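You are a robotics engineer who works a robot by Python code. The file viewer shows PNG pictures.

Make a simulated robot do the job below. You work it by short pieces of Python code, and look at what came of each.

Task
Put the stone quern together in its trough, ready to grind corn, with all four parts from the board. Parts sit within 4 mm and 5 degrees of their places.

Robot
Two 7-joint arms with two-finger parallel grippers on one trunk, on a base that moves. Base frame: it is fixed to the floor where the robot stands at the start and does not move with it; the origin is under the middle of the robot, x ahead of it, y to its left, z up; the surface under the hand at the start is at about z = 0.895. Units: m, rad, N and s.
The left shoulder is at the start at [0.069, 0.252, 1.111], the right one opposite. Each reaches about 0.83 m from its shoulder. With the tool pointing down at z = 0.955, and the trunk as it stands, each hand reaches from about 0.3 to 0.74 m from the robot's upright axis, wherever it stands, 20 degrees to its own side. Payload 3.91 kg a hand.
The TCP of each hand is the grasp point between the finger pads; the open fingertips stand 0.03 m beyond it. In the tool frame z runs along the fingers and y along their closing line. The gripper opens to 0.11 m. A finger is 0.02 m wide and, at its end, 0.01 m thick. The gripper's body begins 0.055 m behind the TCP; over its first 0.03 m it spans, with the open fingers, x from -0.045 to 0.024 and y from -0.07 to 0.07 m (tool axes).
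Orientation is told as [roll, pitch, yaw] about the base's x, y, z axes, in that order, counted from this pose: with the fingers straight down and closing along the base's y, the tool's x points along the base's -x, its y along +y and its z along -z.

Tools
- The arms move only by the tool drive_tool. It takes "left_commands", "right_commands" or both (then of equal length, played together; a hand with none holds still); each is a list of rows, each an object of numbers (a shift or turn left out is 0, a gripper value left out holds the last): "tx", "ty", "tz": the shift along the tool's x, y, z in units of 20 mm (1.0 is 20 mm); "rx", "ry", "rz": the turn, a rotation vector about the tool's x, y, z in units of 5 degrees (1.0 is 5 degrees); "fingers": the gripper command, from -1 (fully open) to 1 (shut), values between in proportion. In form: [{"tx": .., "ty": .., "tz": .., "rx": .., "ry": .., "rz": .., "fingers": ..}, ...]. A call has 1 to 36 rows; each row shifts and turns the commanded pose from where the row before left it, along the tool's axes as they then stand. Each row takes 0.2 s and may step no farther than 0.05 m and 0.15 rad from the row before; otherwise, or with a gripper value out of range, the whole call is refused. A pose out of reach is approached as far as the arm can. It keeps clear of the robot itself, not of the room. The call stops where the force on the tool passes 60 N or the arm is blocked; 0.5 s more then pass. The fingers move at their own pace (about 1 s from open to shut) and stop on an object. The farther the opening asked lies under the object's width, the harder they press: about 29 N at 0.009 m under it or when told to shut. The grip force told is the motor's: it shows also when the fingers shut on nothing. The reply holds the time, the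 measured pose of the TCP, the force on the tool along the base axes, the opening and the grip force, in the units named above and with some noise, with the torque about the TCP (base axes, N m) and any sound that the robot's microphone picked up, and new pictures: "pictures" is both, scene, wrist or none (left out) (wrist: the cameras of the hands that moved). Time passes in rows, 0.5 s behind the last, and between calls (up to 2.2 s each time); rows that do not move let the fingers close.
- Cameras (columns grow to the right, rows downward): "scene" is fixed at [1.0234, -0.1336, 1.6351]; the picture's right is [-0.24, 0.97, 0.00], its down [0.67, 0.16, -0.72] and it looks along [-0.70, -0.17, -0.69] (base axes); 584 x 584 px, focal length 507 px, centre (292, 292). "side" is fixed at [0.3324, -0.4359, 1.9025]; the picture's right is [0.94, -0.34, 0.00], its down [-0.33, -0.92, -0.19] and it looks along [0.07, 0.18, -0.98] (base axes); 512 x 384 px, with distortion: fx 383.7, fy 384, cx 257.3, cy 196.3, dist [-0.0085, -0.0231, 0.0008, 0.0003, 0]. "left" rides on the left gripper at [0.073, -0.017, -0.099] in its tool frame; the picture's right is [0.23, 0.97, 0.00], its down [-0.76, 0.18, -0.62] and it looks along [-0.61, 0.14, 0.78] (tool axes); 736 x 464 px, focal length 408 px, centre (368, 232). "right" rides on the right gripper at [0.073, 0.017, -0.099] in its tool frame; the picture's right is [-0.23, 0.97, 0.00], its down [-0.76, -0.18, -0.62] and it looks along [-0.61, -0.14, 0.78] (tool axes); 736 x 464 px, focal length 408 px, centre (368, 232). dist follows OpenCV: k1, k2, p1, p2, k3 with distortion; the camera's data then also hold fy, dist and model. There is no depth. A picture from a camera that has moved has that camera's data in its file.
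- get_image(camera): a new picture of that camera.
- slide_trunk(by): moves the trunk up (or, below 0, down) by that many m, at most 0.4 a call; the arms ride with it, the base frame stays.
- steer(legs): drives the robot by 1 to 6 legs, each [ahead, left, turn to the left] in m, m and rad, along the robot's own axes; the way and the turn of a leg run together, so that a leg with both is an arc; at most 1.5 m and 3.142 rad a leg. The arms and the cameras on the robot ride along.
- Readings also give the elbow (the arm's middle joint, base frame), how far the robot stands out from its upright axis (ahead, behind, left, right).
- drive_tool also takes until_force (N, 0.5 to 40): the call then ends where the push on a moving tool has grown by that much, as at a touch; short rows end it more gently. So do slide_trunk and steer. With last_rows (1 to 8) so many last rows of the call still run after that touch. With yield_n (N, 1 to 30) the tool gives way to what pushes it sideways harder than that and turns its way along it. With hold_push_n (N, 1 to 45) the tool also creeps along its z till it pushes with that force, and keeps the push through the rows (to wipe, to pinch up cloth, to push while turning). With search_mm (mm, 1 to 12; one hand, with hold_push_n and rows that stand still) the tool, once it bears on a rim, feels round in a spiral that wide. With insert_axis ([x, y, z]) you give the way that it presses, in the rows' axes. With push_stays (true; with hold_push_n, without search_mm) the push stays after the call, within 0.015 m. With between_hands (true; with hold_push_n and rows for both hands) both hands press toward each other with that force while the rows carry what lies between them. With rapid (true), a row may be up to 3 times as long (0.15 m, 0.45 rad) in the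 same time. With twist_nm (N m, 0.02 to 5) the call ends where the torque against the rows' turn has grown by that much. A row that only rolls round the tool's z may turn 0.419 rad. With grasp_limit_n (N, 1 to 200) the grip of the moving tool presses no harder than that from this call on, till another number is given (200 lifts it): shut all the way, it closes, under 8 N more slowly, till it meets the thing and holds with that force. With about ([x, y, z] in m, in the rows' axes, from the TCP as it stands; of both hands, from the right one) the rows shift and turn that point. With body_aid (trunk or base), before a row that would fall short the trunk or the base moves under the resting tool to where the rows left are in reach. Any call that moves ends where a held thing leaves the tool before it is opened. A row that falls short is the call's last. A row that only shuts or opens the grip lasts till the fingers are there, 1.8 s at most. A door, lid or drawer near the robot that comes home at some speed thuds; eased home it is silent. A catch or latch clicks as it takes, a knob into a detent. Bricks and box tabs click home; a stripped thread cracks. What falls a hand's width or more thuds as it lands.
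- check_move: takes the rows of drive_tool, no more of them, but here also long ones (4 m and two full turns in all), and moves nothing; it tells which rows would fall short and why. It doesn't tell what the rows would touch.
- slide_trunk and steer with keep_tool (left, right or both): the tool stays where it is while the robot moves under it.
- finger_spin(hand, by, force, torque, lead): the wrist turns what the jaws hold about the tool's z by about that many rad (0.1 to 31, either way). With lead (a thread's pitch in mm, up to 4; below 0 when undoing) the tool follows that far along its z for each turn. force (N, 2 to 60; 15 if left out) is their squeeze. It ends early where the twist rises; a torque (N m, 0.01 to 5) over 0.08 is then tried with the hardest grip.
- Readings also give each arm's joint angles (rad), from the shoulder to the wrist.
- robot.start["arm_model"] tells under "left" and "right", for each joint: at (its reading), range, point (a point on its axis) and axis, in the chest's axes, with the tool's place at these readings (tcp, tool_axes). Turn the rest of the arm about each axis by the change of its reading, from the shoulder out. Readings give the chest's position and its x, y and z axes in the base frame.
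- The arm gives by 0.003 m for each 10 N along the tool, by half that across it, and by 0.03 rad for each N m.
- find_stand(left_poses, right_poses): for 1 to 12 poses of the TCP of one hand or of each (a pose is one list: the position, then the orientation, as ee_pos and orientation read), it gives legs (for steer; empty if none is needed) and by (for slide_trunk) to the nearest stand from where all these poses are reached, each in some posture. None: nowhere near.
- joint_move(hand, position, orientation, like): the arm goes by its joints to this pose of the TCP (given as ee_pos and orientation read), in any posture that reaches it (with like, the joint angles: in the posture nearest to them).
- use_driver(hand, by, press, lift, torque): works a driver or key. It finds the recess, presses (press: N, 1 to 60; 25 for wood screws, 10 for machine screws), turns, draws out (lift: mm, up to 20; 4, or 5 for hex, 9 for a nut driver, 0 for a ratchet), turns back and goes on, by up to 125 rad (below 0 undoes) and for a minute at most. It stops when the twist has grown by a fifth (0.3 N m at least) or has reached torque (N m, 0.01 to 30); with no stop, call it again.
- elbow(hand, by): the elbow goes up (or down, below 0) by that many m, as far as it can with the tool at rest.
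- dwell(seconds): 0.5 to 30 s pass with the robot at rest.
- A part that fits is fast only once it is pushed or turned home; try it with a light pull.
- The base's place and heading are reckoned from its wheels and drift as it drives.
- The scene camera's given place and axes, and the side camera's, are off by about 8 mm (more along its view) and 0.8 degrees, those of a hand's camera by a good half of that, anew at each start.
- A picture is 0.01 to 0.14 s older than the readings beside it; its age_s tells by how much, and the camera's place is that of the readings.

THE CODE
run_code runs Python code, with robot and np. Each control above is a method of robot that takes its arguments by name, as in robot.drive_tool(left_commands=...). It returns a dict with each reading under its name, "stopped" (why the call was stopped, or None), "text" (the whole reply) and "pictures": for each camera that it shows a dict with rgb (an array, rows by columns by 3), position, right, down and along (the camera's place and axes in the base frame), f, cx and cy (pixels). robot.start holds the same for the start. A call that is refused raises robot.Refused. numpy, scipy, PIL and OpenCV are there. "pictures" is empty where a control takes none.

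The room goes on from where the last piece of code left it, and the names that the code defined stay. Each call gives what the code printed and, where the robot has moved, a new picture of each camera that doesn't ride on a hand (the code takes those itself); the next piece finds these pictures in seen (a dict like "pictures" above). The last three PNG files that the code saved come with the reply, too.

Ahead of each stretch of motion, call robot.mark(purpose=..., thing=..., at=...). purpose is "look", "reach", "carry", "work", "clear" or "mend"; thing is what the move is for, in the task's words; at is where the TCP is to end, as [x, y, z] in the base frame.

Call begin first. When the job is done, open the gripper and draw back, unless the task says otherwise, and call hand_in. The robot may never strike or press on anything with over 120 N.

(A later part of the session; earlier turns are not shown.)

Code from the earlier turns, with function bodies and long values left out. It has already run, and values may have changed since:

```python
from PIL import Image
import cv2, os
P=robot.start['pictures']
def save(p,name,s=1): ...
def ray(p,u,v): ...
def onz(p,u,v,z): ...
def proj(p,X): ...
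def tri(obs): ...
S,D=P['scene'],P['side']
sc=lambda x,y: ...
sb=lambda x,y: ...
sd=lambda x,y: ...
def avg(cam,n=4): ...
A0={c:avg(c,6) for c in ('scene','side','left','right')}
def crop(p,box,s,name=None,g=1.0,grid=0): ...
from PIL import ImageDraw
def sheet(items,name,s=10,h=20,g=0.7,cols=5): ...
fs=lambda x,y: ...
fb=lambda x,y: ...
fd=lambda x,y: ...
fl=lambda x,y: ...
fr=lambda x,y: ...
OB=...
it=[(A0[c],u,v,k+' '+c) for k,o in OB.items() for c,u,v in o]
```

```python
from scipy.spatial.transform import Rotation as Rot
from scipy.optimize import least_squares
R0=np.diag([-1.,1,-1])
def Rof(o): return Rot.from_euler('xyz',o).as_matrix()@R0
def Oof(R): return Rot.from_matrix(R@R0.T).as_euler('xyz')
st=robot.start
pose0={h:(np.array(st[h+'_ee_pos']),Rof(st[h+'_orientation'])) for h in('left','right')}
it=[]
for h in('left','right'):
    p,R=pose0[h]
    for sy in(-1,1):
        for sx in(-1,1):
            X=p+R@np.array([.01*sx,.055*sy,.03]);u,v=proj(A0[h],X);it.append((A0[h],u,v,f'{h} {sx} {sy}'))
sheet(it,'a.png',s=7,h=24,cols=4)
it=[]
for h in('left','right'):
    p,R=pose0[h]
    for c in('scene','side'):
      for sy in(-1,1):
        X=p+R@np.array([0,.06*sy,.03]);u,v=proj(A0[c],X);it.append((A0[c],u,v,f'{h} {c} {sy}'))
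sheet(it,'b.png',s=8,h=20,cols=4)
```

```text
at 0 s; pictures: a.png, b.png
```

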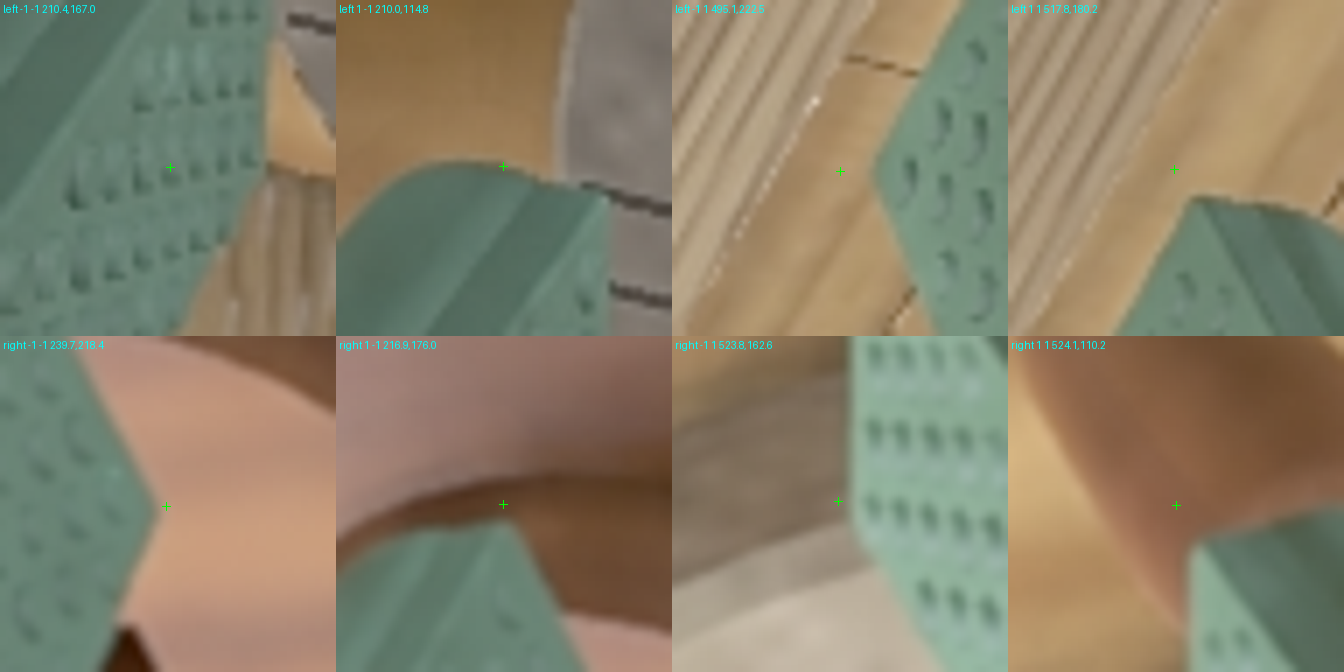

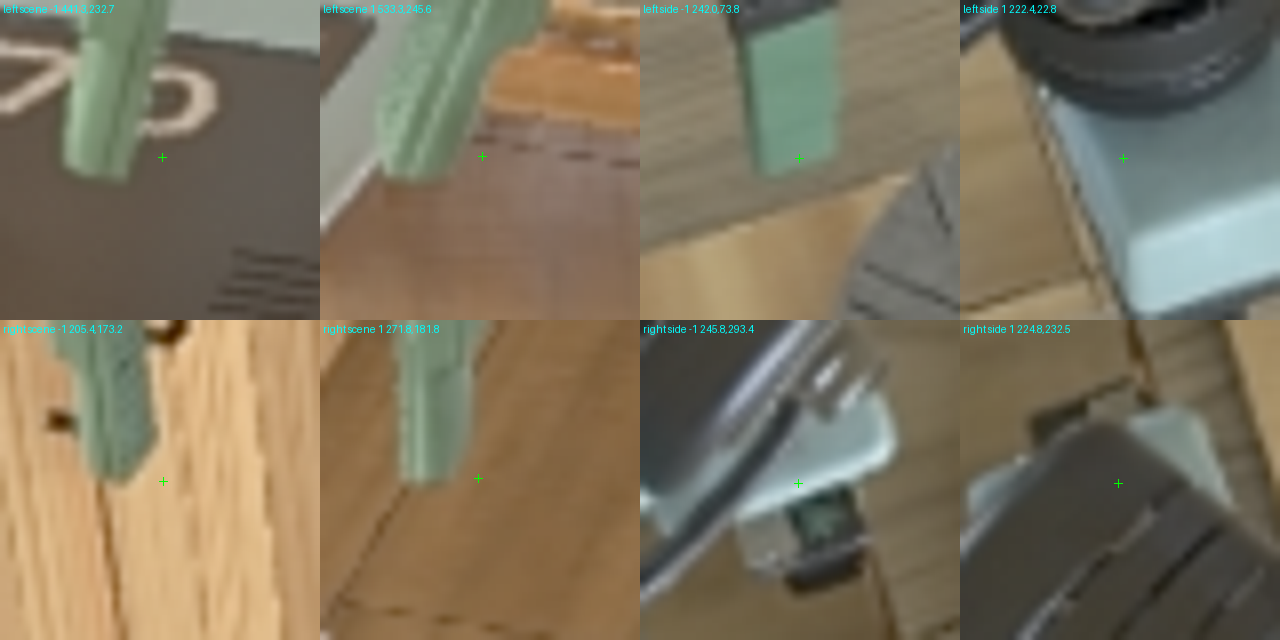

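```python
OB=dict(bedhole=[('scene',416.2,393.4),('side',280.4,98.0),('left',310.6,133.0)],
handlehole=[('scene',258.4,391.3),('side',335.7,175.9),('left',56.0,129.2),('right',531.6,281.9)],
sq=[('scene',107.5,315.9),('side',342.7,319.0)],
ring1=[('scene',325.2,319.3),('side',245.4,184.3),('right',602.6,64.0)],
ring2=[('scene',374.6,329.5),('side',234.5,151.1),('right',720.5,42.5)],
c1=[('scene',186.6,418.2),('side',360.1,217.8),('right',428,278.4)],
c2=[('scene',479.4,494.3),('side',301,62.2),('left',388.5,204.5)],
c3=[('scene',482.1,344.1),('side',200.2,92.9)],
c4=[('scene',246.6,296.5),('right',396.6,48.7)],
rynd=[('scene',270.5,369.6),('side',310.5,186.2),('left',60.2,55.3),('right',528.2,224.2)])
FT={'left':[(-1,-1,224.0,167.6),(1,-1,225,119),(-1,1,499.7,223.1),(1,1,520.6,184.3)],'right':[(-1,-1,238.7,219.1),(1,-1,218.1,178.3),(-1,1,525.4,166.3),(1,1,526.6,115.9)]}
FS=[('left',-1,433.0,234.3),('left',1,524.9,247.0),('right',-1,200.3,170.8),('right',1,266.4,180.3)]
CAMS=['scene','side','left','right']
def corr(p,c):
    M=np.array([p['right'],p['down'],p['along']],float).T
    U,_,Vt=np.linalg.svd(M);M=U@Vt
    q=dict(p);q['position']=np.array(p['position'])+M@c[:3]
    M2=M@Rot.from_rotvec(c[3:]).as_matrix();q['right'],q['down'],q['along']=M2.T
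    return q
names=list(OB)
def prior(C):
    r=[]
    for i,c in enumerate(CAMS):
        k=1 if i<2 else .55
        r+=list(C[c][:3]/(np.array([.005,.005,.008])*k))+list(C[c][3:]/(np.radians(.55)*k))
    return r
def res(x):
    C={c:x[6*i:6*i+6] for i,c in enumerate(CAMS)};Q={c:corr(A0[c],C[c]) for c in CAMS}
    fw,fz,fy=x[24:27];X=dict(zip(names,x[27:].reshape(-1,3)))
    r=prior(C)+[(fw-.0095)/.001,(fz-.03)/.001,(fy-.055)/.0005]
    for k,o in OB.items():
        for c,u,v in o:r+=list((proj(Q[c],X[k])-[u,v])/(.4 if c in('scene','side') else .6))
    for h in FT:
        p,R=pose0[h]
        for sx,sy,u,v in FT[h]:r+=list((proj(Q[h],p+R@[fw*sx,fy*sy,fz])-[u,v])/1.0)
    for h,sy,u,v in FS:
        p,R=pose0[h];r+=list((proj(Q['scene'],p+R@[0,.06*sy,.03])-[u,v])/1.2)
    r+=[(X[a][2]-X['c1'][2])/.0005 for a in('c2','c3','c4')]+[(X['ring1'][2]-X['ring2'][2])/.001]
    return np.array(r)
x0=np.r_[np.zeros(24),.0095,.03,.055,np.ravel([tri([(A0[c],u,v) for c,u,v in OB[k]])[0] for k in names])]
s=least_squares(res,x0,x_scale=.001)
np.set_printoptions(precision=4,suppress=True,linewidth=160)
C={c:s.x[6*i:6*i+6] for i,c in enumerate(CAMS)};Q={c:corr(A0[c],C[c]) for c in CAMS}
cov=np.linalg.inv(s.jac.T@s.jac);sd_=np.sqrt(np.diag(cov))
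print(s.cost,len(s.fun),s.x[24:27]);print(C)
for k,X,e in zip(names,s.x[27:].reshape(-1,3),sd_[27:].reshape(-1,3)):print(k,X,e)
print(np.round(s.fun,1))
```

```text
11.566467586320494 113 [0.0096 0.0297 0.0552]
{'scene': array([ 0.0059, -0.0017, -0.0035, -0.0043,  0.005 , -0.0048]), 'side': array([-0.0005, -0.0005,  0.0042, -0.0023, -0.0047,  0.0084]), 'left': array([-0.0027,  0.0009, -0.0057,  0.0046, -0.0021, -0.0054]), 'right': array([-0.0006, -0.0011, -0.0002, -0.0014,  0.0022, -0.0066])}
bedhole [ 0.5338 -0.0426  0.9774] [0.0011 0.0008 0.0016]
handlehole [ 0.5882 -0.2824  0.9759] [0.0012 0.0009 0.0016]
sq [ 0.4784 -0.6064  0.9502] [0.0016 0.0018 0.0024]
ring1 [ 0.3736 -0.2154  0.9334] [0.001  0.0008 0.0017]
ring2 [ 0.3769 -0.1216  0.9334] [0.0011 0.001  0.0017]
c1 [ 0.6239 -0.3968  0.9105] [0.0014 0.0012 0.0017]
c2 [0.6407 0.067  0.9106] [0.0015 0.0012 0.0018]
c3 [0.3441 0.0782 0.9106] [0.0016 0.0015 0.0018]
c4 [ 0.3286 -0.3865  0.9103] [0.001  0.0009 0.0018]
rynd [ 0.525  -0.2801  0.9502] [0.0011 0.0009 0.0016]
[ 1.2 -0.3 -0.4 -0.5  0.5 -0.5 -0.1 -0.1  0.5 -0.2 -0.5  0.9 -1.   0.3 -1.3  0.9 -0.4 -1.  -0.2 -0.4 -0.1 -0.3  0.4 -1.3  0.1 -0.3  0.5  0.3 -0.1  0.7  0.2
  0.  -0.2 -0.2 -0.  -0.1  0.2  0.2 -0.1  0.1  0.2 -0.1  0.  -0.1 -0.1  0.1 -0.1  0.1 -0.1 -0.1 -0.  -0.1  0.   0.1 -0.   0.  -0.1  0.  -0.2  0.6 -0.   0.1
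 -0.4 -0.4  0.1  0.   0.5  0.7  0.2 -0.3  0.4 -0.5 -0.2 -0.3 -0.6  0.3  0.1  0.8  0.7 -0.7 -0.4 -0.6 -0.  -0.5  0.3  0.  -0.   0.   0.6 -0.4 -0.1  0.1 -0.4
  0.6  0.4 -0.4  0.6  0.1 -0.7 -0.3 -0.4  0.7 -1.3 -0.  -0.8 -0.   0.8 -0.   0.4  0.1  0.1 -0.3 -0. ]
at 0 s; pictures: none, as the robot has not moved
```

```python
def circ(c,r,z,n=120,a0=0,a1=360):
    a=np.radians(np.linspace(a0,a1,n));return np.c_[c[0]+r*np.cos(a),c[1]+r*np.sin(a),np.full(n,z)]
def overlay(p,box,s,curves,name=None,g=.8,dots=True):
    im=crop(p,box,s,None,g);d=ImageDraw.Draw(im)
    cols=[(0,255,0),(255,0,0),(0,200,255),(255,255,0),(255,0,255),(255,255,255)]
    for i,X in enumerate(curves):
        uv=(proj(p,X)-box[:2])*s
        for u,v in np.atleast_2d(uv):d.ellipse([u-1,v-1,u+1,v+1],fill=cols[i%6])
    if name:im.save(name)
    return im
def cat(ims,name):
    W=sum(i.width for i in ims);H=max(i.height for i in ims);o=Image.new('RGB',(W,H));x=0
    for i in ims:o.paste(i,(x,0));x+=i.width
    o.save(name)
bed=[.5338,-.0426];run=[.525,-.2801];tro=[.4784,-.6064]
cb=[circ(bed,.085,.9774),circ(bed,.085,.935),circ(bed,.007,.9774,20)]
cr=[circ(run,.080,.976),circ(run,.085,.971),circ(run,.085,.935),circ(run,.04,.976),circ(run,.026,.962),circ([.5882,-.2824],.01,.976,20)]
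cat([overlay(Q['scene'],(345,340,485,470),6,cb),overlay(Q['scene'],(205,310,335,430),6,cr)],'a.png')
cat([overlay(Q['left'],(200,10,420,220),4,cb),overlay(Q['left'],(0,0,190,170),4,cr)],'b.png')
ct=[circ(tro,.072,.9502),circ(tro,.072,.91),circ(tro,.15,.94),circ(tro,.137,.94)]
cat([overlay(Q['scene'],(10,250,210,410),4,ct),overlay(Q['right'],(80,90,380,330),3,ct)],'c.png')
```

```text
at 0 s; pictures: a.png, b.png, c.png
```

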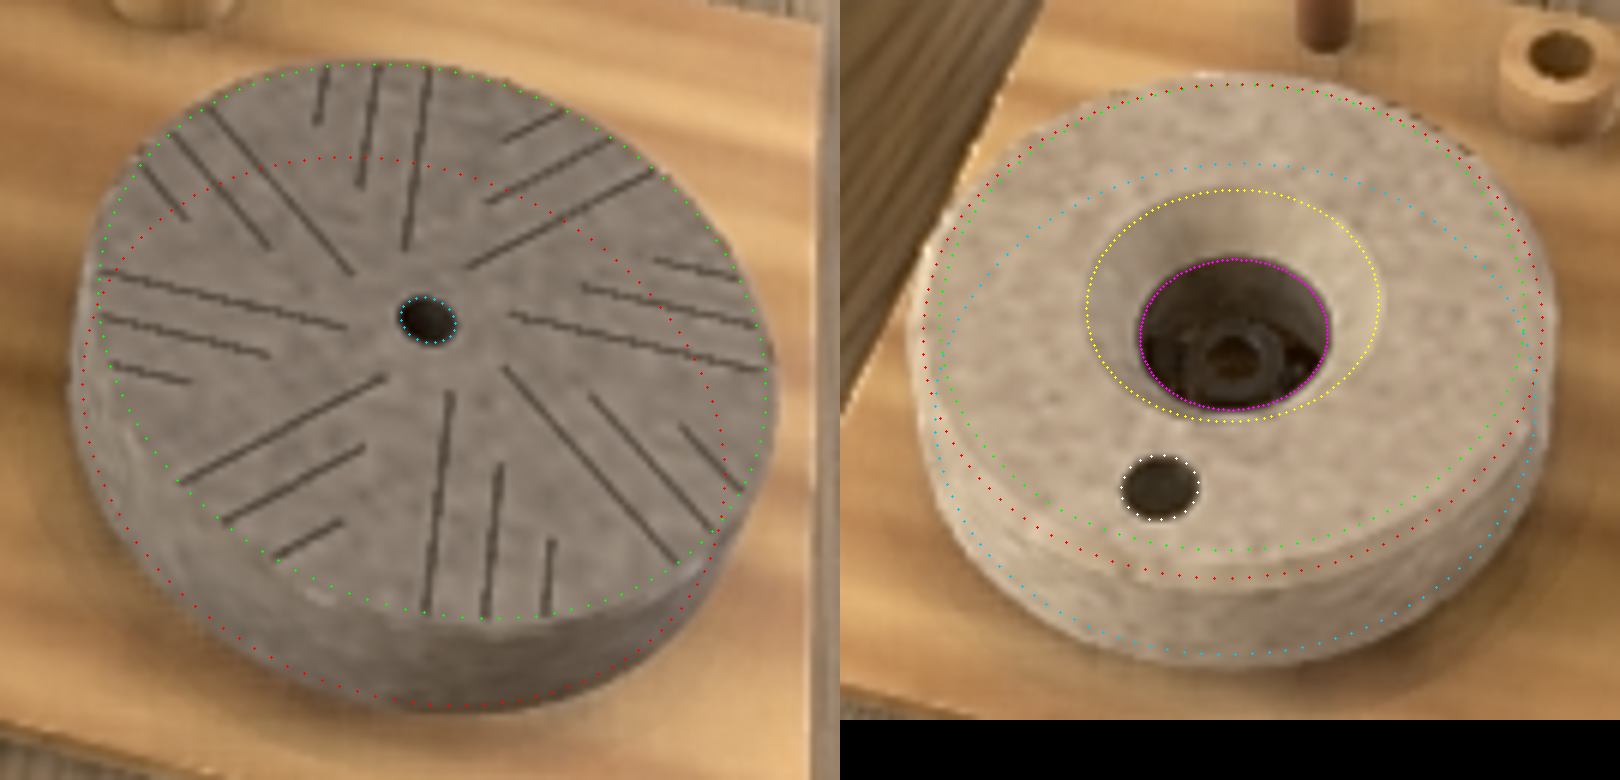

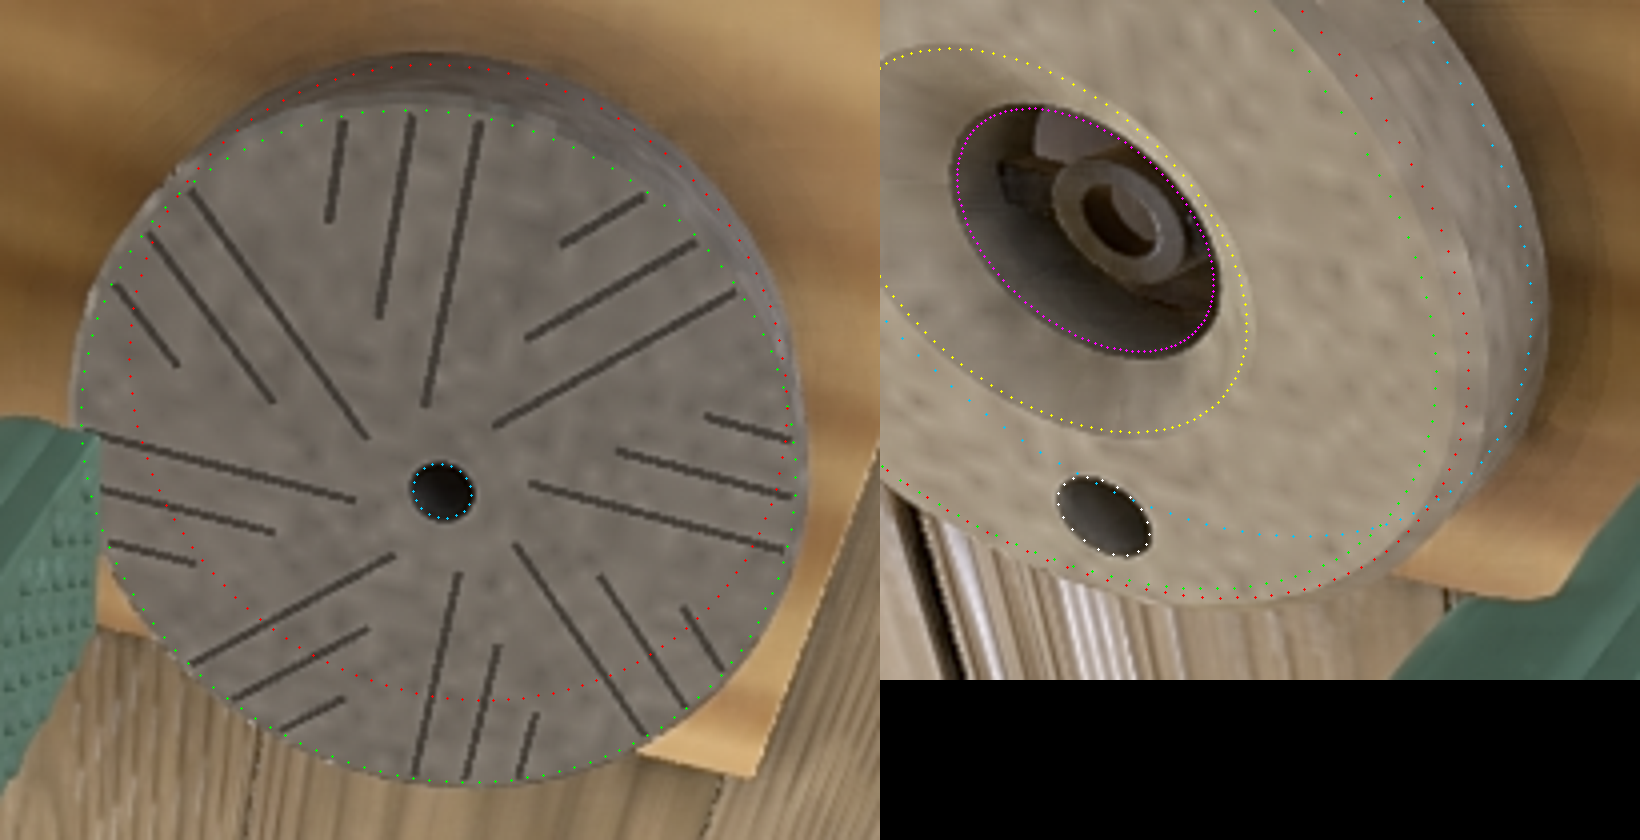

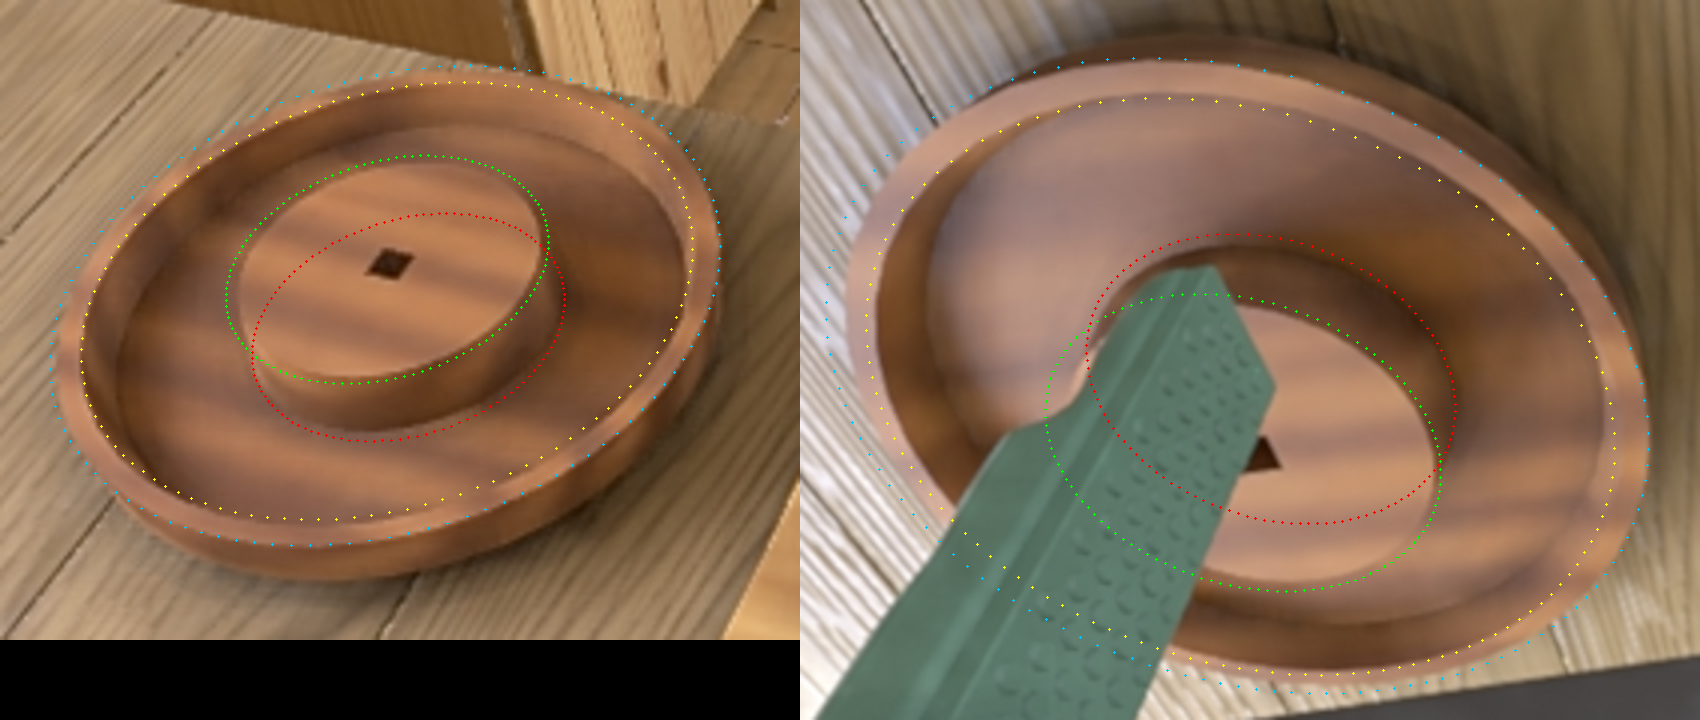

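```python
from scipy.ndimage import map_coordinates, gaussian_filter
def edges(p,X,w=3.,th=4.,sig=.6,closed=False):
    uv=proj(p,X);t=np.gradient(uv,axis=0);t/=np.linalg.norm(t,axis=1)[:,None];n=np.c_[t[:,1],-t[:,0]]
    im=np.asarray(p['rgb'],float);H,W=im.shape[:2]
    s=np.arange(-w-1,w+1.01,.2);out=[]
    G=[gaussian_filter(im[...,k],sig) for k in range(3)]
    for i in range(len(uv)):
        pts=uv[i]+s[:,None]*n[i]
        if pts[:,0].min()<2 or pts[:,1].min()<2 or pts[:,0].max()>W-2 or pts[:,1].max()>H-2:continue
        pr=np.mean([np.stack([map_coordinates(g,[pts[:,1]+k*t[i,1]-.5,pts[:,0]+k*t[i,0]-.5],order=1) for g in G],1) for k in(-1,0,1)],0)
        gr=np.linalg.norm(pr[5:]-pr[:-5],axis=1);sm=(s[5:]+s[:-5])/2
        j=np.argmax(gr)
        if gr[j]<th or j<1 or j>len(gr)-2:continue
        a,b=max(j-3,0),min(j+4,len(gr));ww=np.clip(gr[a:b]-.7*gr[j],0,None)
        out.append(uv[i]+n[i]*(ww@sm[a:b]/ww.sum()))
    return np.array(out).reshape(-1,2)
def cres(p,uv,c,r,z):
    # pixel distance of points to projected circle
    if len(uv)==0:return np.zeros(0)
    key=(id(uv))
    f=p['f'];
    if 'dist' in p:
        K=np.array([[f,0,p['cx']],[0,p['fy'],p['cy']],[0,0,1]]);xy=cv2.undistortPoints(uv.reshape(-1,1,2).astype(float),K,np.array(p['dist'],float))[:,0]
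    else: xy=(uv-[p['cx'],p['cy']])/f
    d=xy[:,:1]*p['right']+xy[:,1:]*p['down']+p['along'];o=np.array(p['position'])
    X=o+d*((z-o[2])/d[:,2:3]);a=np.arctan2(X[:,1]-c[1],X[:,0]-c[0])
    Y=np.c_[c[0]+r*np.cos(a),c[1]+r*np.sin(a),np.full(len(a),z)];Y2=np.c_[c[0]+r*np.cos(a+.01),c[1]+r*np.sin(a+.01),np.full(len(a),z)]
    q=proj(p,Y);t=proj(p,Y2)-q;t/=np.linalg.norm(t,axis=1)[:,None]
    e=uv-q;return e[:,0]*t[:,1]-e[:,1]*t[:,0]
cen=dict(bed=[.5338,-.0426],run=[.525,-.2801],tro=[.4784,-.6054],hh=[.5882,-.2824])
CI=dict(bedtop=('bed',.087,.977,dict(scene=[(110,250)],left=[(-40,90)],side=[(20,160)])),
bedbot=('bed',.089,.936,dict(scene=[(-75,55)],left=[(120,220)],side=[(-150,-80)],right=[(-135,-110)])),
bedhole=('bed',.0075,.9774,dict(scene=[(0,360)],left=[(0,360)],side=[(0,360)])),
runtop=('run',.083,.976,dict(scene=[(120,240)],left=[(-10,30),(80,140)],right=[(-90,-30)])),
runbot=('run',.089,.935,dict(scene=[(-60,60)],left=[(80,130)],right=[(-170,-110)])),
eye=('run',.0275,.962,dict(scene=[(100,260)],left=[(-130,20)],side=[(0,360)],right=[(-60,80)])),
fun=('run',.041,.976,dict(scene=[(170,280)],left=[(-80,20)],right=[(-80,50)])),
hh=('hh',.0101,.976,dict(scene=[(0,360)],left=[(0,360)],side=[(0,360)])),
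boss=('tro',.068,.947,dict(scene=[(0,360)],side=[(0,360)],right=[(20,170)])),
bossb=('tro',.068,.912,dict(scene=[(-20,80)],right=[(100,185)])),
rimo=('tro',.147,.940,dict(scene=[(150,290)],side=[(-40,120),(140,230)],right=[(-120,-80),(20,70)])),
rimi=('tro',.136,.940,dict(scene=[(0,360)],side=[(0,360)],right=[(20,270)])))
cn=list(cen);cin=list(CI)
xs=np.r_[s.x,np.ravel([cen[k] for k in cn]),np.ravel([CI[k][1:3] for k in cin])];n1=len(s.x);n2=n1+2*len(cn)
for itr,w in enumerate((3.5,2,1.5)):
    Q={c:corr(A0[c],xs[6*i:6*i+6]) for i,c in enumerate(CAMS)};ce=dict(zip(cn,xs[n1:n2].reshape(-1,2)));rz=dict(zip(cin,xs[n2:].reshape(-1,2)))
    E={(k,c):np.vstack([edges(Q[c],circ(ce[CI[k][0]],*rz[k],max(8,int((a1-a0)/8)),a0,a1),w) for a0,a1 in rg]) for k in cin for c,rg in CI[k][3].items()}
    def res2(x):
        Q={c:corr(A0[c],x[6*i:6*i+6]) for i,c in enumerate(CAMS)};ce=dict(zip(cn,x[n1:n2].reshape(-1,2)));rz=dict(zip(cin,x[n2:].reshape(-1,2)))
        return np.r_[res(x[:n1]),np.concatenate([cres(Q[c],uv,ce[CI[k][0]],*rz[k])/.8 for (k,c),uv in E.items()])]
    s2=least_squares(res2,xs,x_scale=.001,loss='soft_l1',f_scale=1.5);xs=s2.x
C={c:xs[6*i:6*i+6] for i,c in enumerate(CAMS)};Q={c:corr(A0[c],C[c]) for c in CAMS};ce=dict(zip(cn,xs[n1:n2].reshape(-1,2)));rz=dict(zip(cin,xs[n2:].reshape(-1,2)))
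print(C);print(ce)
for k in cin:print(k,rz[k],{c:(len(E[k,c]),round(float(np.sqrt(np.mean(cres(Q[c],E[k,c],ce[CI[k][0]],*rz[k])**2))),2)) for c in CI[k][3]})
for k,X in zip(names,xs[27:n1].reshape(-1,3)):print(k,X)
cv=lambda ks:[circ(ce[CI[k][0]],*rz[k]) for k in ks]
cat([overlay(Q['scene'],(345,340,485,470),6,cv(['bedtop','bedbot'])),overlay(Q['scene'],(205,310,335,430),6,cv(['runtop','runbot','eye','fun']))],'a.png')
ct=cv(['boss','bossb','rimo','rimi'])
cat([overlay(Q['scene'],(10,250,210,410),4,ct),overlay(Q['right'],(80,90,380,330),3,ct)],'c.png')
```

```text
{'scene': array([ 0.0041, -0.0036, -0.0046, -0.0076,  0.0072, -0.0043]), 'side': array([ 0.0008, -0.0001,  0.0056, -0.0013, -0.0056,  0.0098]), 'left': array([-0.0031,  0.001 , -0.0063,  0.0044,  0.0003, -0.0059]), 'right': array([-0.0002, -0.0007, -0.0012, -0.0006,  0.    , -0.0068])}
{'bed': array([ 0.5346, -0.0422]), 'run': array([ 0.5258, -0.2801]), 'tro': array([ 0.4789, -0.6059]), 'hh': array([ 0.5892, -0.2823])}
bedtop [0.0886 0.9745] {'scene': (17, 0.15), 'left': (14, 0.44), 'side': (17, 0.53)}
bedbot [0.0886 0.935 ] {'scene': (16, 0.22), 'left': (12, 0.28), 'side': (8, 0.47), 'right': (8, 0.21)}
bedhole [0.0076 0.9763] {'scene': (45, 0.18), 'left': (45, 0.19), 'side': (45, 0.19)}
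runtop [0.0845 0.9762] {'scene': (15, 0.84), 'left': (15, 0.43), 'right': (5, 0.81)}
runbot [0.0897 0.935 ] {'scene': (15, 0.14), 'left': (8, 0.18), 'right': (8, 0.62)}
eye [0.0273 0.9616] {'scene': (20, 0.13), 'left': (18, 0.2), 'side': (45, 0.24), 'right': (17, 0.09)}
fun [0.0413 0.9756] {'scene': (11, 0.13), 'left': (9, 0.21), 'right': (14, 0.48)}
hh [0.0102 0.9753] {'scene': (45, 0.14), 'left': (45, 0.16), 'side': (45, 0.12)}
boss [0.0675 0.9486] {'scene': (43, 0.28), 'side': (44, 0.17), 'right': (16, 0.22)}
bossb [0.0702 0.9125] {'scene': (11, 0.35), 'right': (10, 0.86)}
rimo [0.1486 0.9374] {'scene': (15, 0.56), 'side': (29, 0.3), 'right': (15, 0.63)}
rimi [0.1381 0.9368] {'scene': (40, 0.43), 'side': (31, 0.6), 'right': (30, 0.52)}
bedhole [ 0.5345 -0.0422  0.9763]
handlehole [ 0.589  -0.2824  0.9752]
sq [ 0.4788 -0.6061  0.9491]
ring1 [ 0.3741 -0.2148  0.9319]
ring2 [ 0.3774 -0.1207  0.932 ]
c1 [ 0.6246 -0.3972  0.9092]
c2 [0.6417 0.068  0.9092]
c3 [0.3451 0.0794 0.9093]
c4 [ 0.3286 -0.3866  0.9089]
rynd [ 0.5257 -0.2801  0.9494]
at 0 s; pictures: a.png, c.png
```

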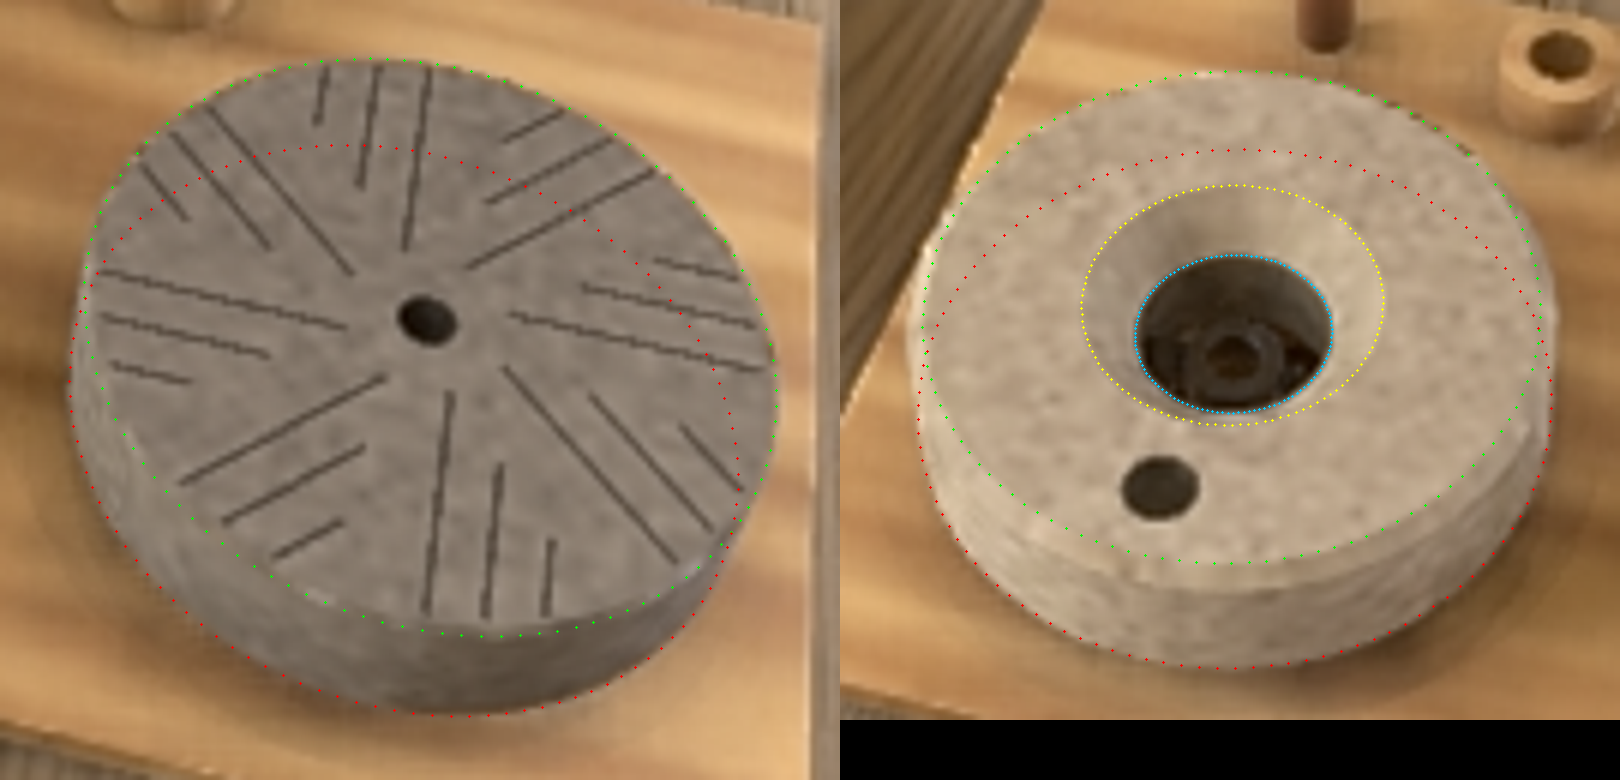

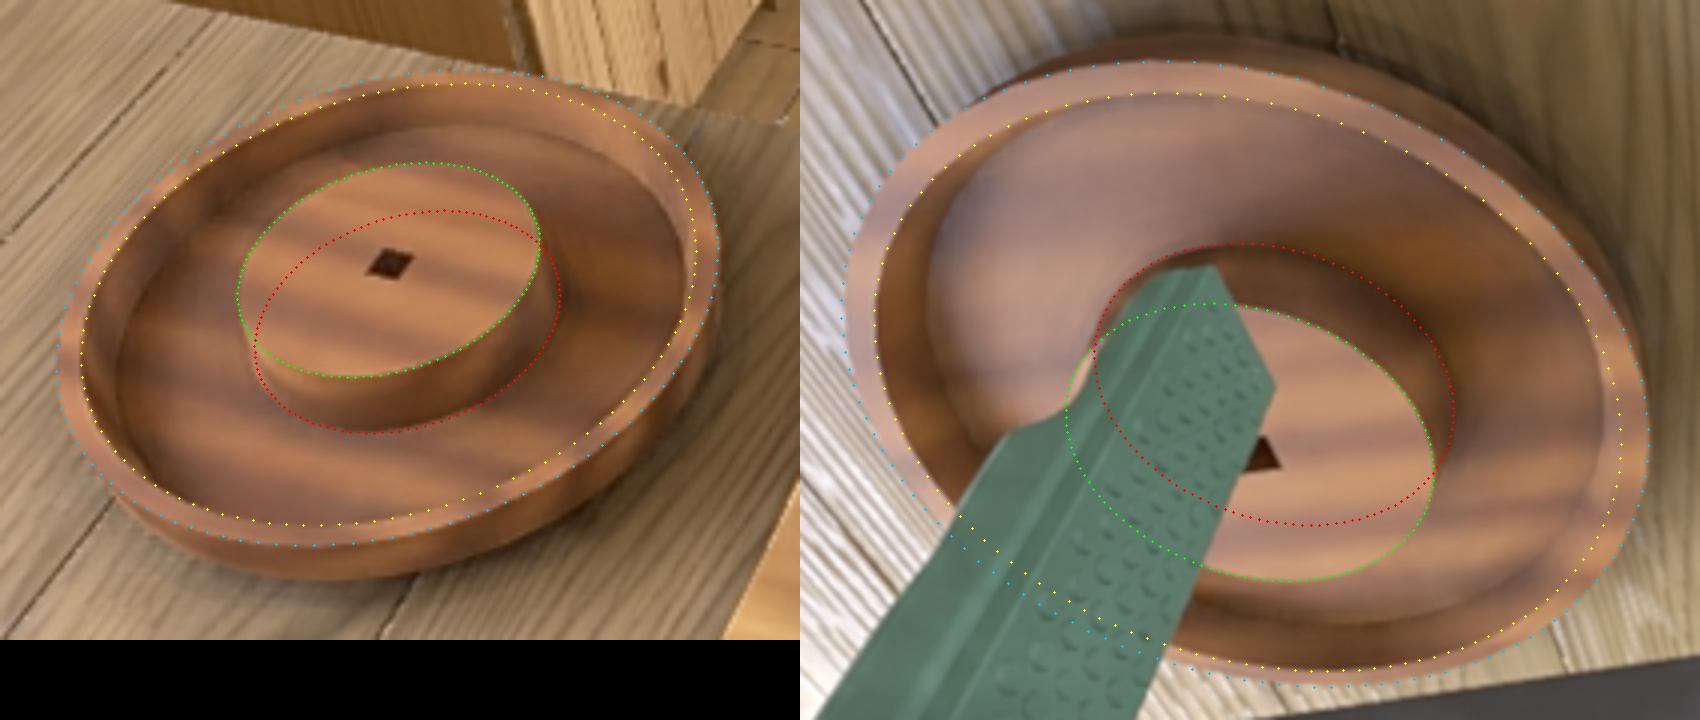

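```python
S,D=Q['scene'],Q['side']
cat([crop(D,(335,125,370,160),24,None,.7),crop(D,(330,307,356,333),24,None,.7)],'b.png')
cat([crop(S,(265,255,305,325),14,None,.7),crop(S,(95,304,121,328),28,None,.7)],'c.png')
f14=lambda x,y:(260+x/14,425+y/14)
print('tip',tri([(S,*f14(419,222)),(D,190+668/4,50+346/4)]))
print('collar',tri([(S,*f14(419,556)),(D,190+645/4,50+379/4)]))
for z in(.895,): print('foot',onz(S,*f14(338,735),z),onz(S,*f14(466,768),z))
print('counter',[onz(S,u,v,.9) for u,v in((112,146),(0,122),(183,78))],[onz(S,u,v,0) for u,v in((185,272),(235,195),(325,60))])
print('table',[onz(S,u,v,.895) for u,v in((0,241),(240,285),(558,352),(583,560))])
save(A0['scene'],'a.png',2)
```

```text
tip (array([ 0.671 , -0.2114,  0.9957]), [0.0004, 0.0004])
collar (array([ 0.6727, -0.2107,  0.9292]), [0.0003, 0.0003])
foot [ 0.6782 -0.2186  0.895 ] [ 0.6786 -0.2041  0.895 ]
counter [array([-0.1833, -0.9582,  0.9   ]), array([-0.2354, -1.3705,  0.9   ]), array([-0.7056, -0.949 ,  0.9   ])] [array([-0.6196, -1.0401,  0.    ]), array([-1.3053, -1.0124,  0.    ]), array([-3.4855, -0.9051,  0.    ])]
table [array([ 0.2801, -1.0006,  0.895 ]), array([ 0.2868, -0.4143,  0.895 ]), array([0.3166, 0.2228, 0.895 ]), array([0.695 , 0.2083, 0.895 ])]
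at 0 s; pictures: b.png, c.png, a.png
```

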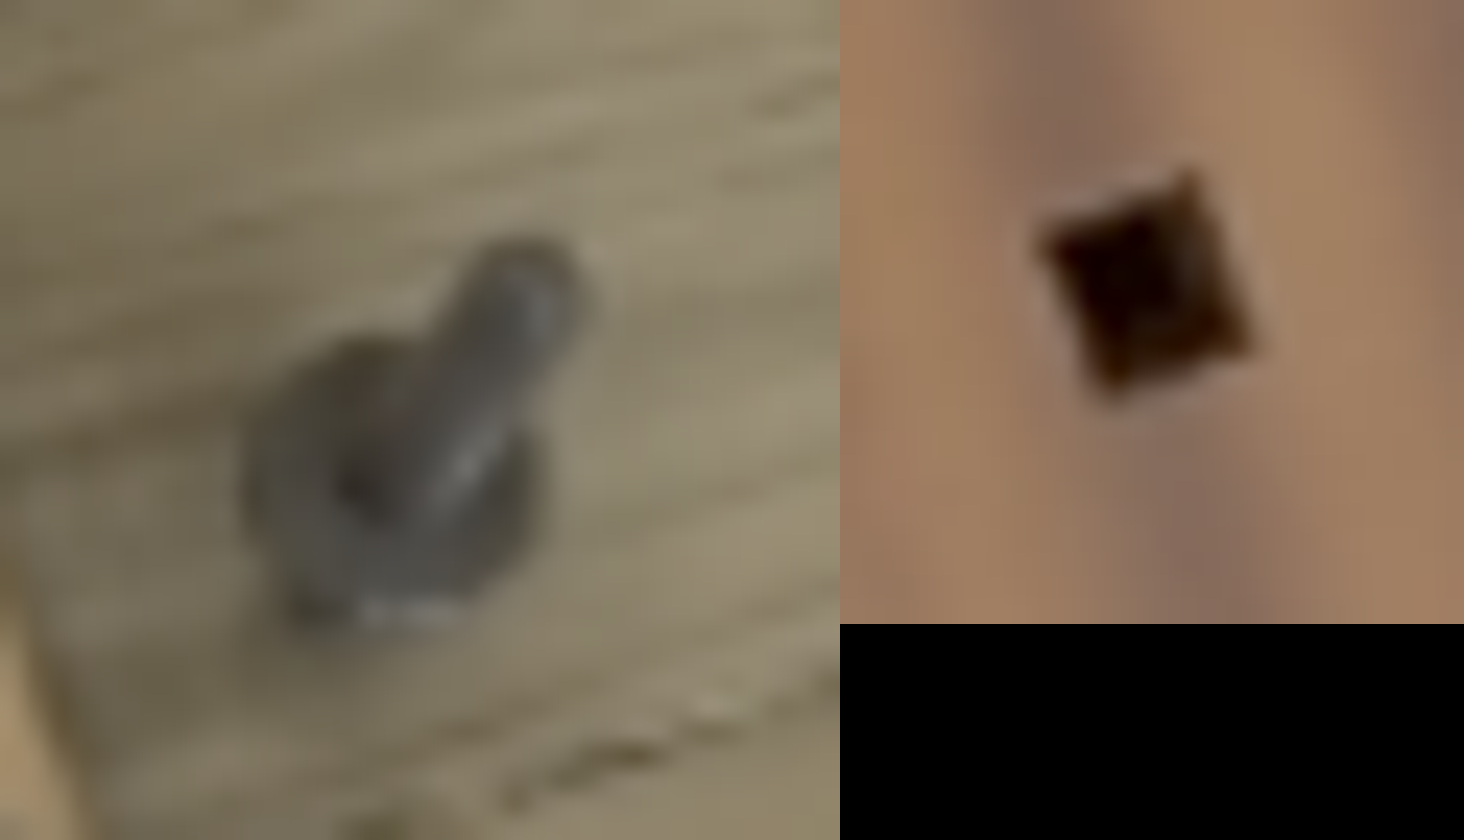

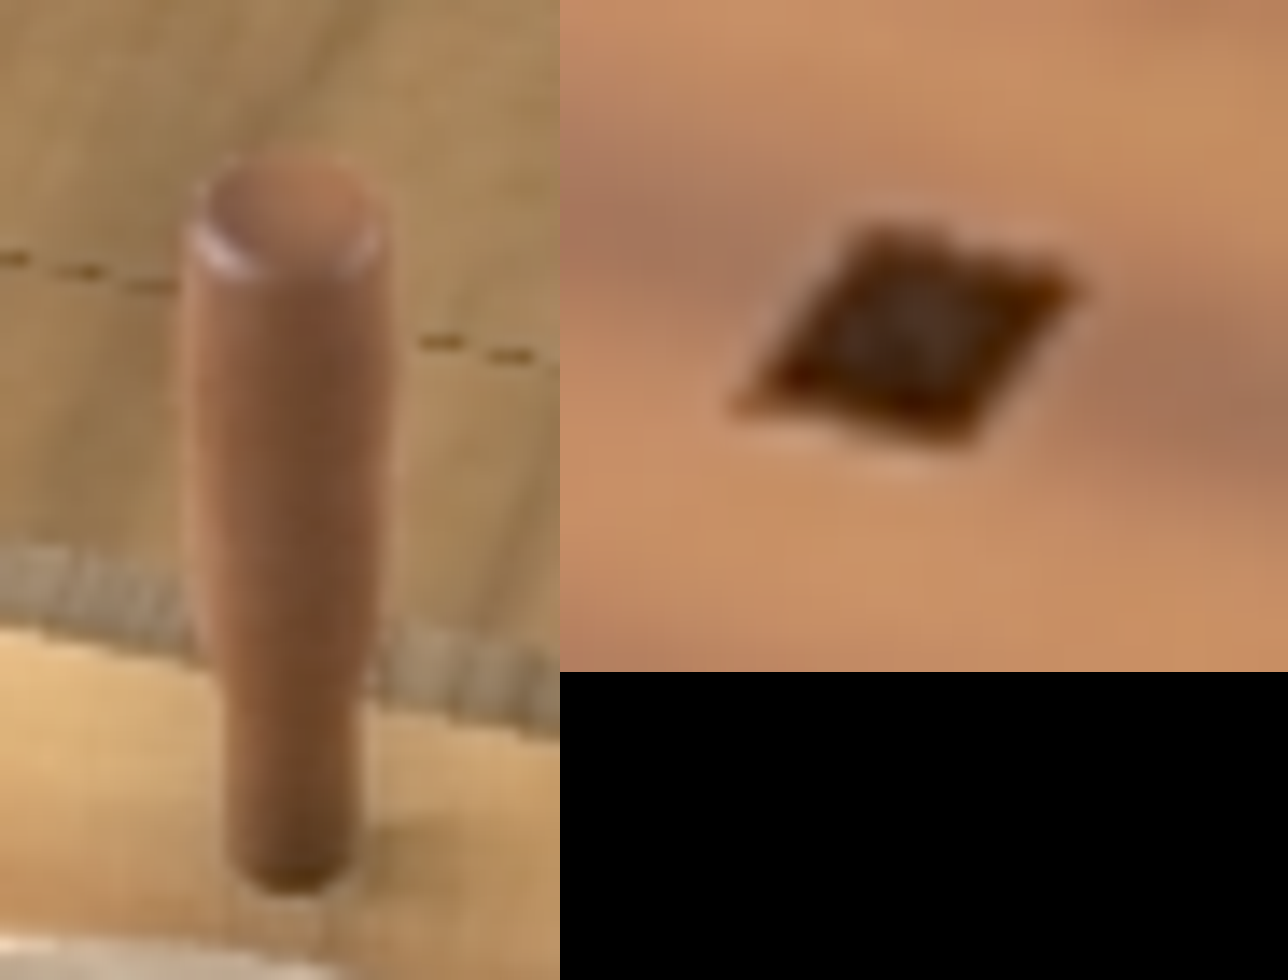

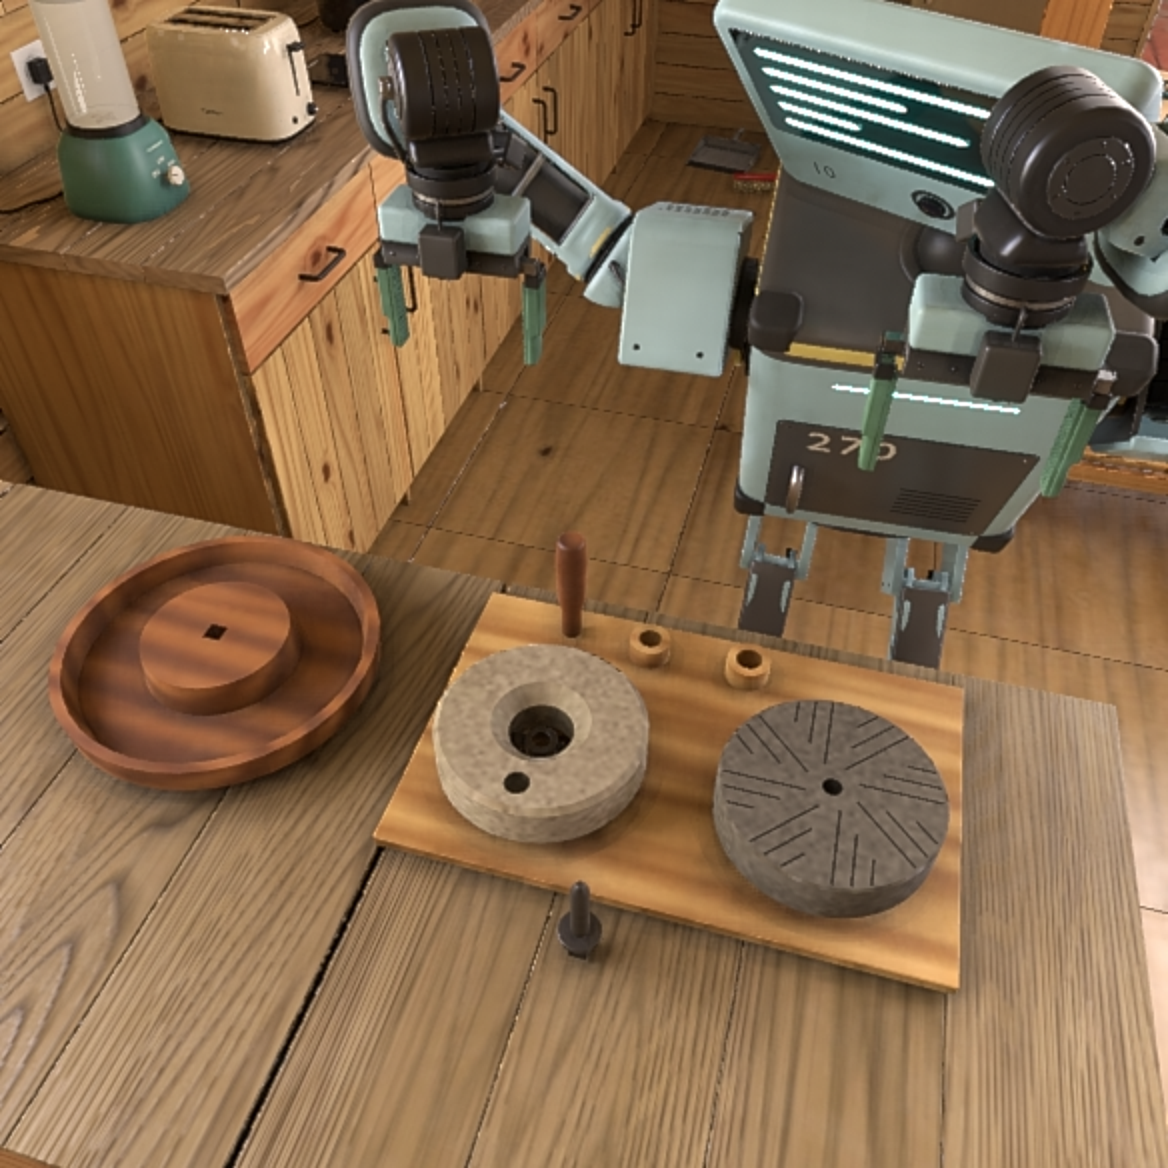

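```python
g=lambda x,y:(330+(x-840)/24,307+y/24)
sq1=np.array([onz(D,*g(*q),.9487) for q in((1033,232),(1197,168),(1260,348),(1100,408))])
g=lambda x,y:(95+(x-560)/28,304+y/28)
sq2=np.array([onz(S,*g(*q),.9487) for q in((858,218),(1098,272),(975,450),(722,412))])
for q in(sq1,sq2):
    e=np.roll(q,-1,0)-q;print(q.mean(0),np.linalg.norm(e,axis=1),np.degrees(np.arctan2(e[:,1],e[:,0])))
print('handle top',tri([(S,265+288/14,255+205/14),(D,190+246/4,50+632/4)]),'foot',onz(S,265+292/14,255+850/14,.909))
from scipy.interpolate import PchipInterpolator
from scipy.spatial.transform import Slerp
LAST=dict(robot.start)
def upd(r):
    global LAST
    LAST=r;return r
def pose(h,r=None):
    r=r or LAST;return np.array(r[h+'_ee_pos'],float),Rof(r[h+'_orientation'])
def fing(w): return float(np.clip(1-2*w/.11,-1,1))
def curve(wps):
    # wps: list of (p,R); gives a smooth function of s in 0..1 and its length in row units
    Pp=np.array([w[0] for w in wps]);Rs=Rot.from_matrix([w[1] for w in wps])
    d=[max(np.linalg.norm(Pp[i+1]-Pp[i]),(Rs[i].inv()*Rs[i+1]).magnitude()/3,1e-5) for i in range(len(wps)-1)]
    t=np.r_[0,np.cumsum(d)];t/=t[-1];f=PchipInterpolator(t,Pp);sl=Slerp(t,Rs)
    u=np.linspace(0,1,400);X=f(u);RR=sl(u)
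    dd=np.maximum(np.linalg.norm(np.diff(X,axis=0),axis=1),(RR[:-1].inv()*RR[1:]).magnitude()/3)
    L=np.r_[0,np.cumsum(dd+1e-9)]
    def F(s):
        v=float(np.clip(np.interp(s*L[-1],L,u),0,1));return f(v),sl(v).as_matrix()
    return F,L[-1]
def prof(n,k=3):
    w=np.array([min(1,(i+.7)/k,(n-i-.3)/k) for i in range(n)]);return np.cumsum(w)/w.sum()
def nrows(L,step,k=3):
    n=1
    while L*np.diff(np.r_[0,prof(n,k)]).max()>step:n+=1
    return n
def torows(p,R,poses,fs=None):
    rows=[]
    for i,(q,Rq) in enumerate(poses):
        t=R.T@(q-p)/.02;r=Rot.from_matrix(R.T@Rq).as_rotvec()/np.radians(5)
        row=dict(tx=t[0],ty=t[1],tz=t[2],rx=r[0],ry=r[1],rz=r[2])
        if fs is not None and fs[i] is not None:row['fingers']=fs[i]
        rows.append({k:float(v) for k,v in row.items()});p,R=q,Rq
    return rows
def plan(h,wps,step=.04,n=None,w=None,start=None,k=3):
    p,R=start or pose(h);F,L=curve([(p,R)]+[(np.array(a,float),b) for a,b in wps]);n=n or nrows(L,step,k)
    return torows(p,R,[F(s) for s in prof(n,k)],None if w is None else [fing(w)]*n)
def show(r,hs=('left','right')):
    print('t',r.get('t'),'stopped',r.get('stopped'),'base',r.get('robot x, y, heading'),'chest',r.get('chest position'))
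    for h in hs:print(h,r[h+'_ee_pos'],r[h+'_orientation'],'F',r[h+'_wrist_force'],'M',r[h+'_moment'],'open',r[h+'_opening'],r[h+'_grasp_force'],'elbow',r[h+'_elbow'],'q',r[h+'_joint angles'])
Rz=lambda d:Rof([0,0,np.radians(d)])
rows=plan('right',[([.56,-.27,1.14],Rz(0)),([.672,-.211,1.05],Rz(0)),([.672,-.211,.975],Rz(0))])
print(len(rows),robot.check_move(right_commands=rows)['text'])
p,R=pose('right')
rows=torows(p,R,[(np.array(a),Rz(0)) for a in([.56,-.27,1.14],[.672,-.211,1.05],[.672,-.211,.975],[.672,-.211,1.1],[.479,-.606,1.1],[.479,-.606,.995])])
print(robot.check_move(right_commands=rows))
```

```text
[ 0.479  -0.6061  0.9487] [0.0175 0.0179 0.017  0.0177] [  0.0613 -92.3866 179.2693  89.4425]
[ 0.4788 -0.6062  0.9487] [0.0178 0.0166 0.0178 0.0181] [ 87.9036  -0.6402 -87.039  179.7198]
handle top (array([ 0.3643, -0.2947,  1.0323]), [0.0001, 0.0001]) foot [ 0.3625 -0.2947  0.909 ]
17 right hand would fall short: row 11, 12, 13 (row 11: joint 2 at its end (1 is at the shoulder); short by 0.022 m and 0.0 rad; another posture of the arm reaches the last pose; with body_aid the robot looks for a place from which the rows are in reach)
{'stopped': None, 'text': 'right hand would fall short: row 2, 3, 4, 5 (row 2: joint 2 at its end (1 is at the shoulder); short by 0.105 m and 0.0 rad; another posture of the arm reaches the last pose; with body_aid the robot looks for a place from which the rows are in reach)', 'right hand would fall short': 'row 2, 3, 4, 5 (row 2: joint 2 at its end (1 is at the shoulder); short by 0.105 m and 0.0 rad; another posture of the arm reaches the last pose; with body_aid the robot looks for a place from which the rows are in reach)', 'pictures': {}}
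at 0 s; pictures: scene, side
```

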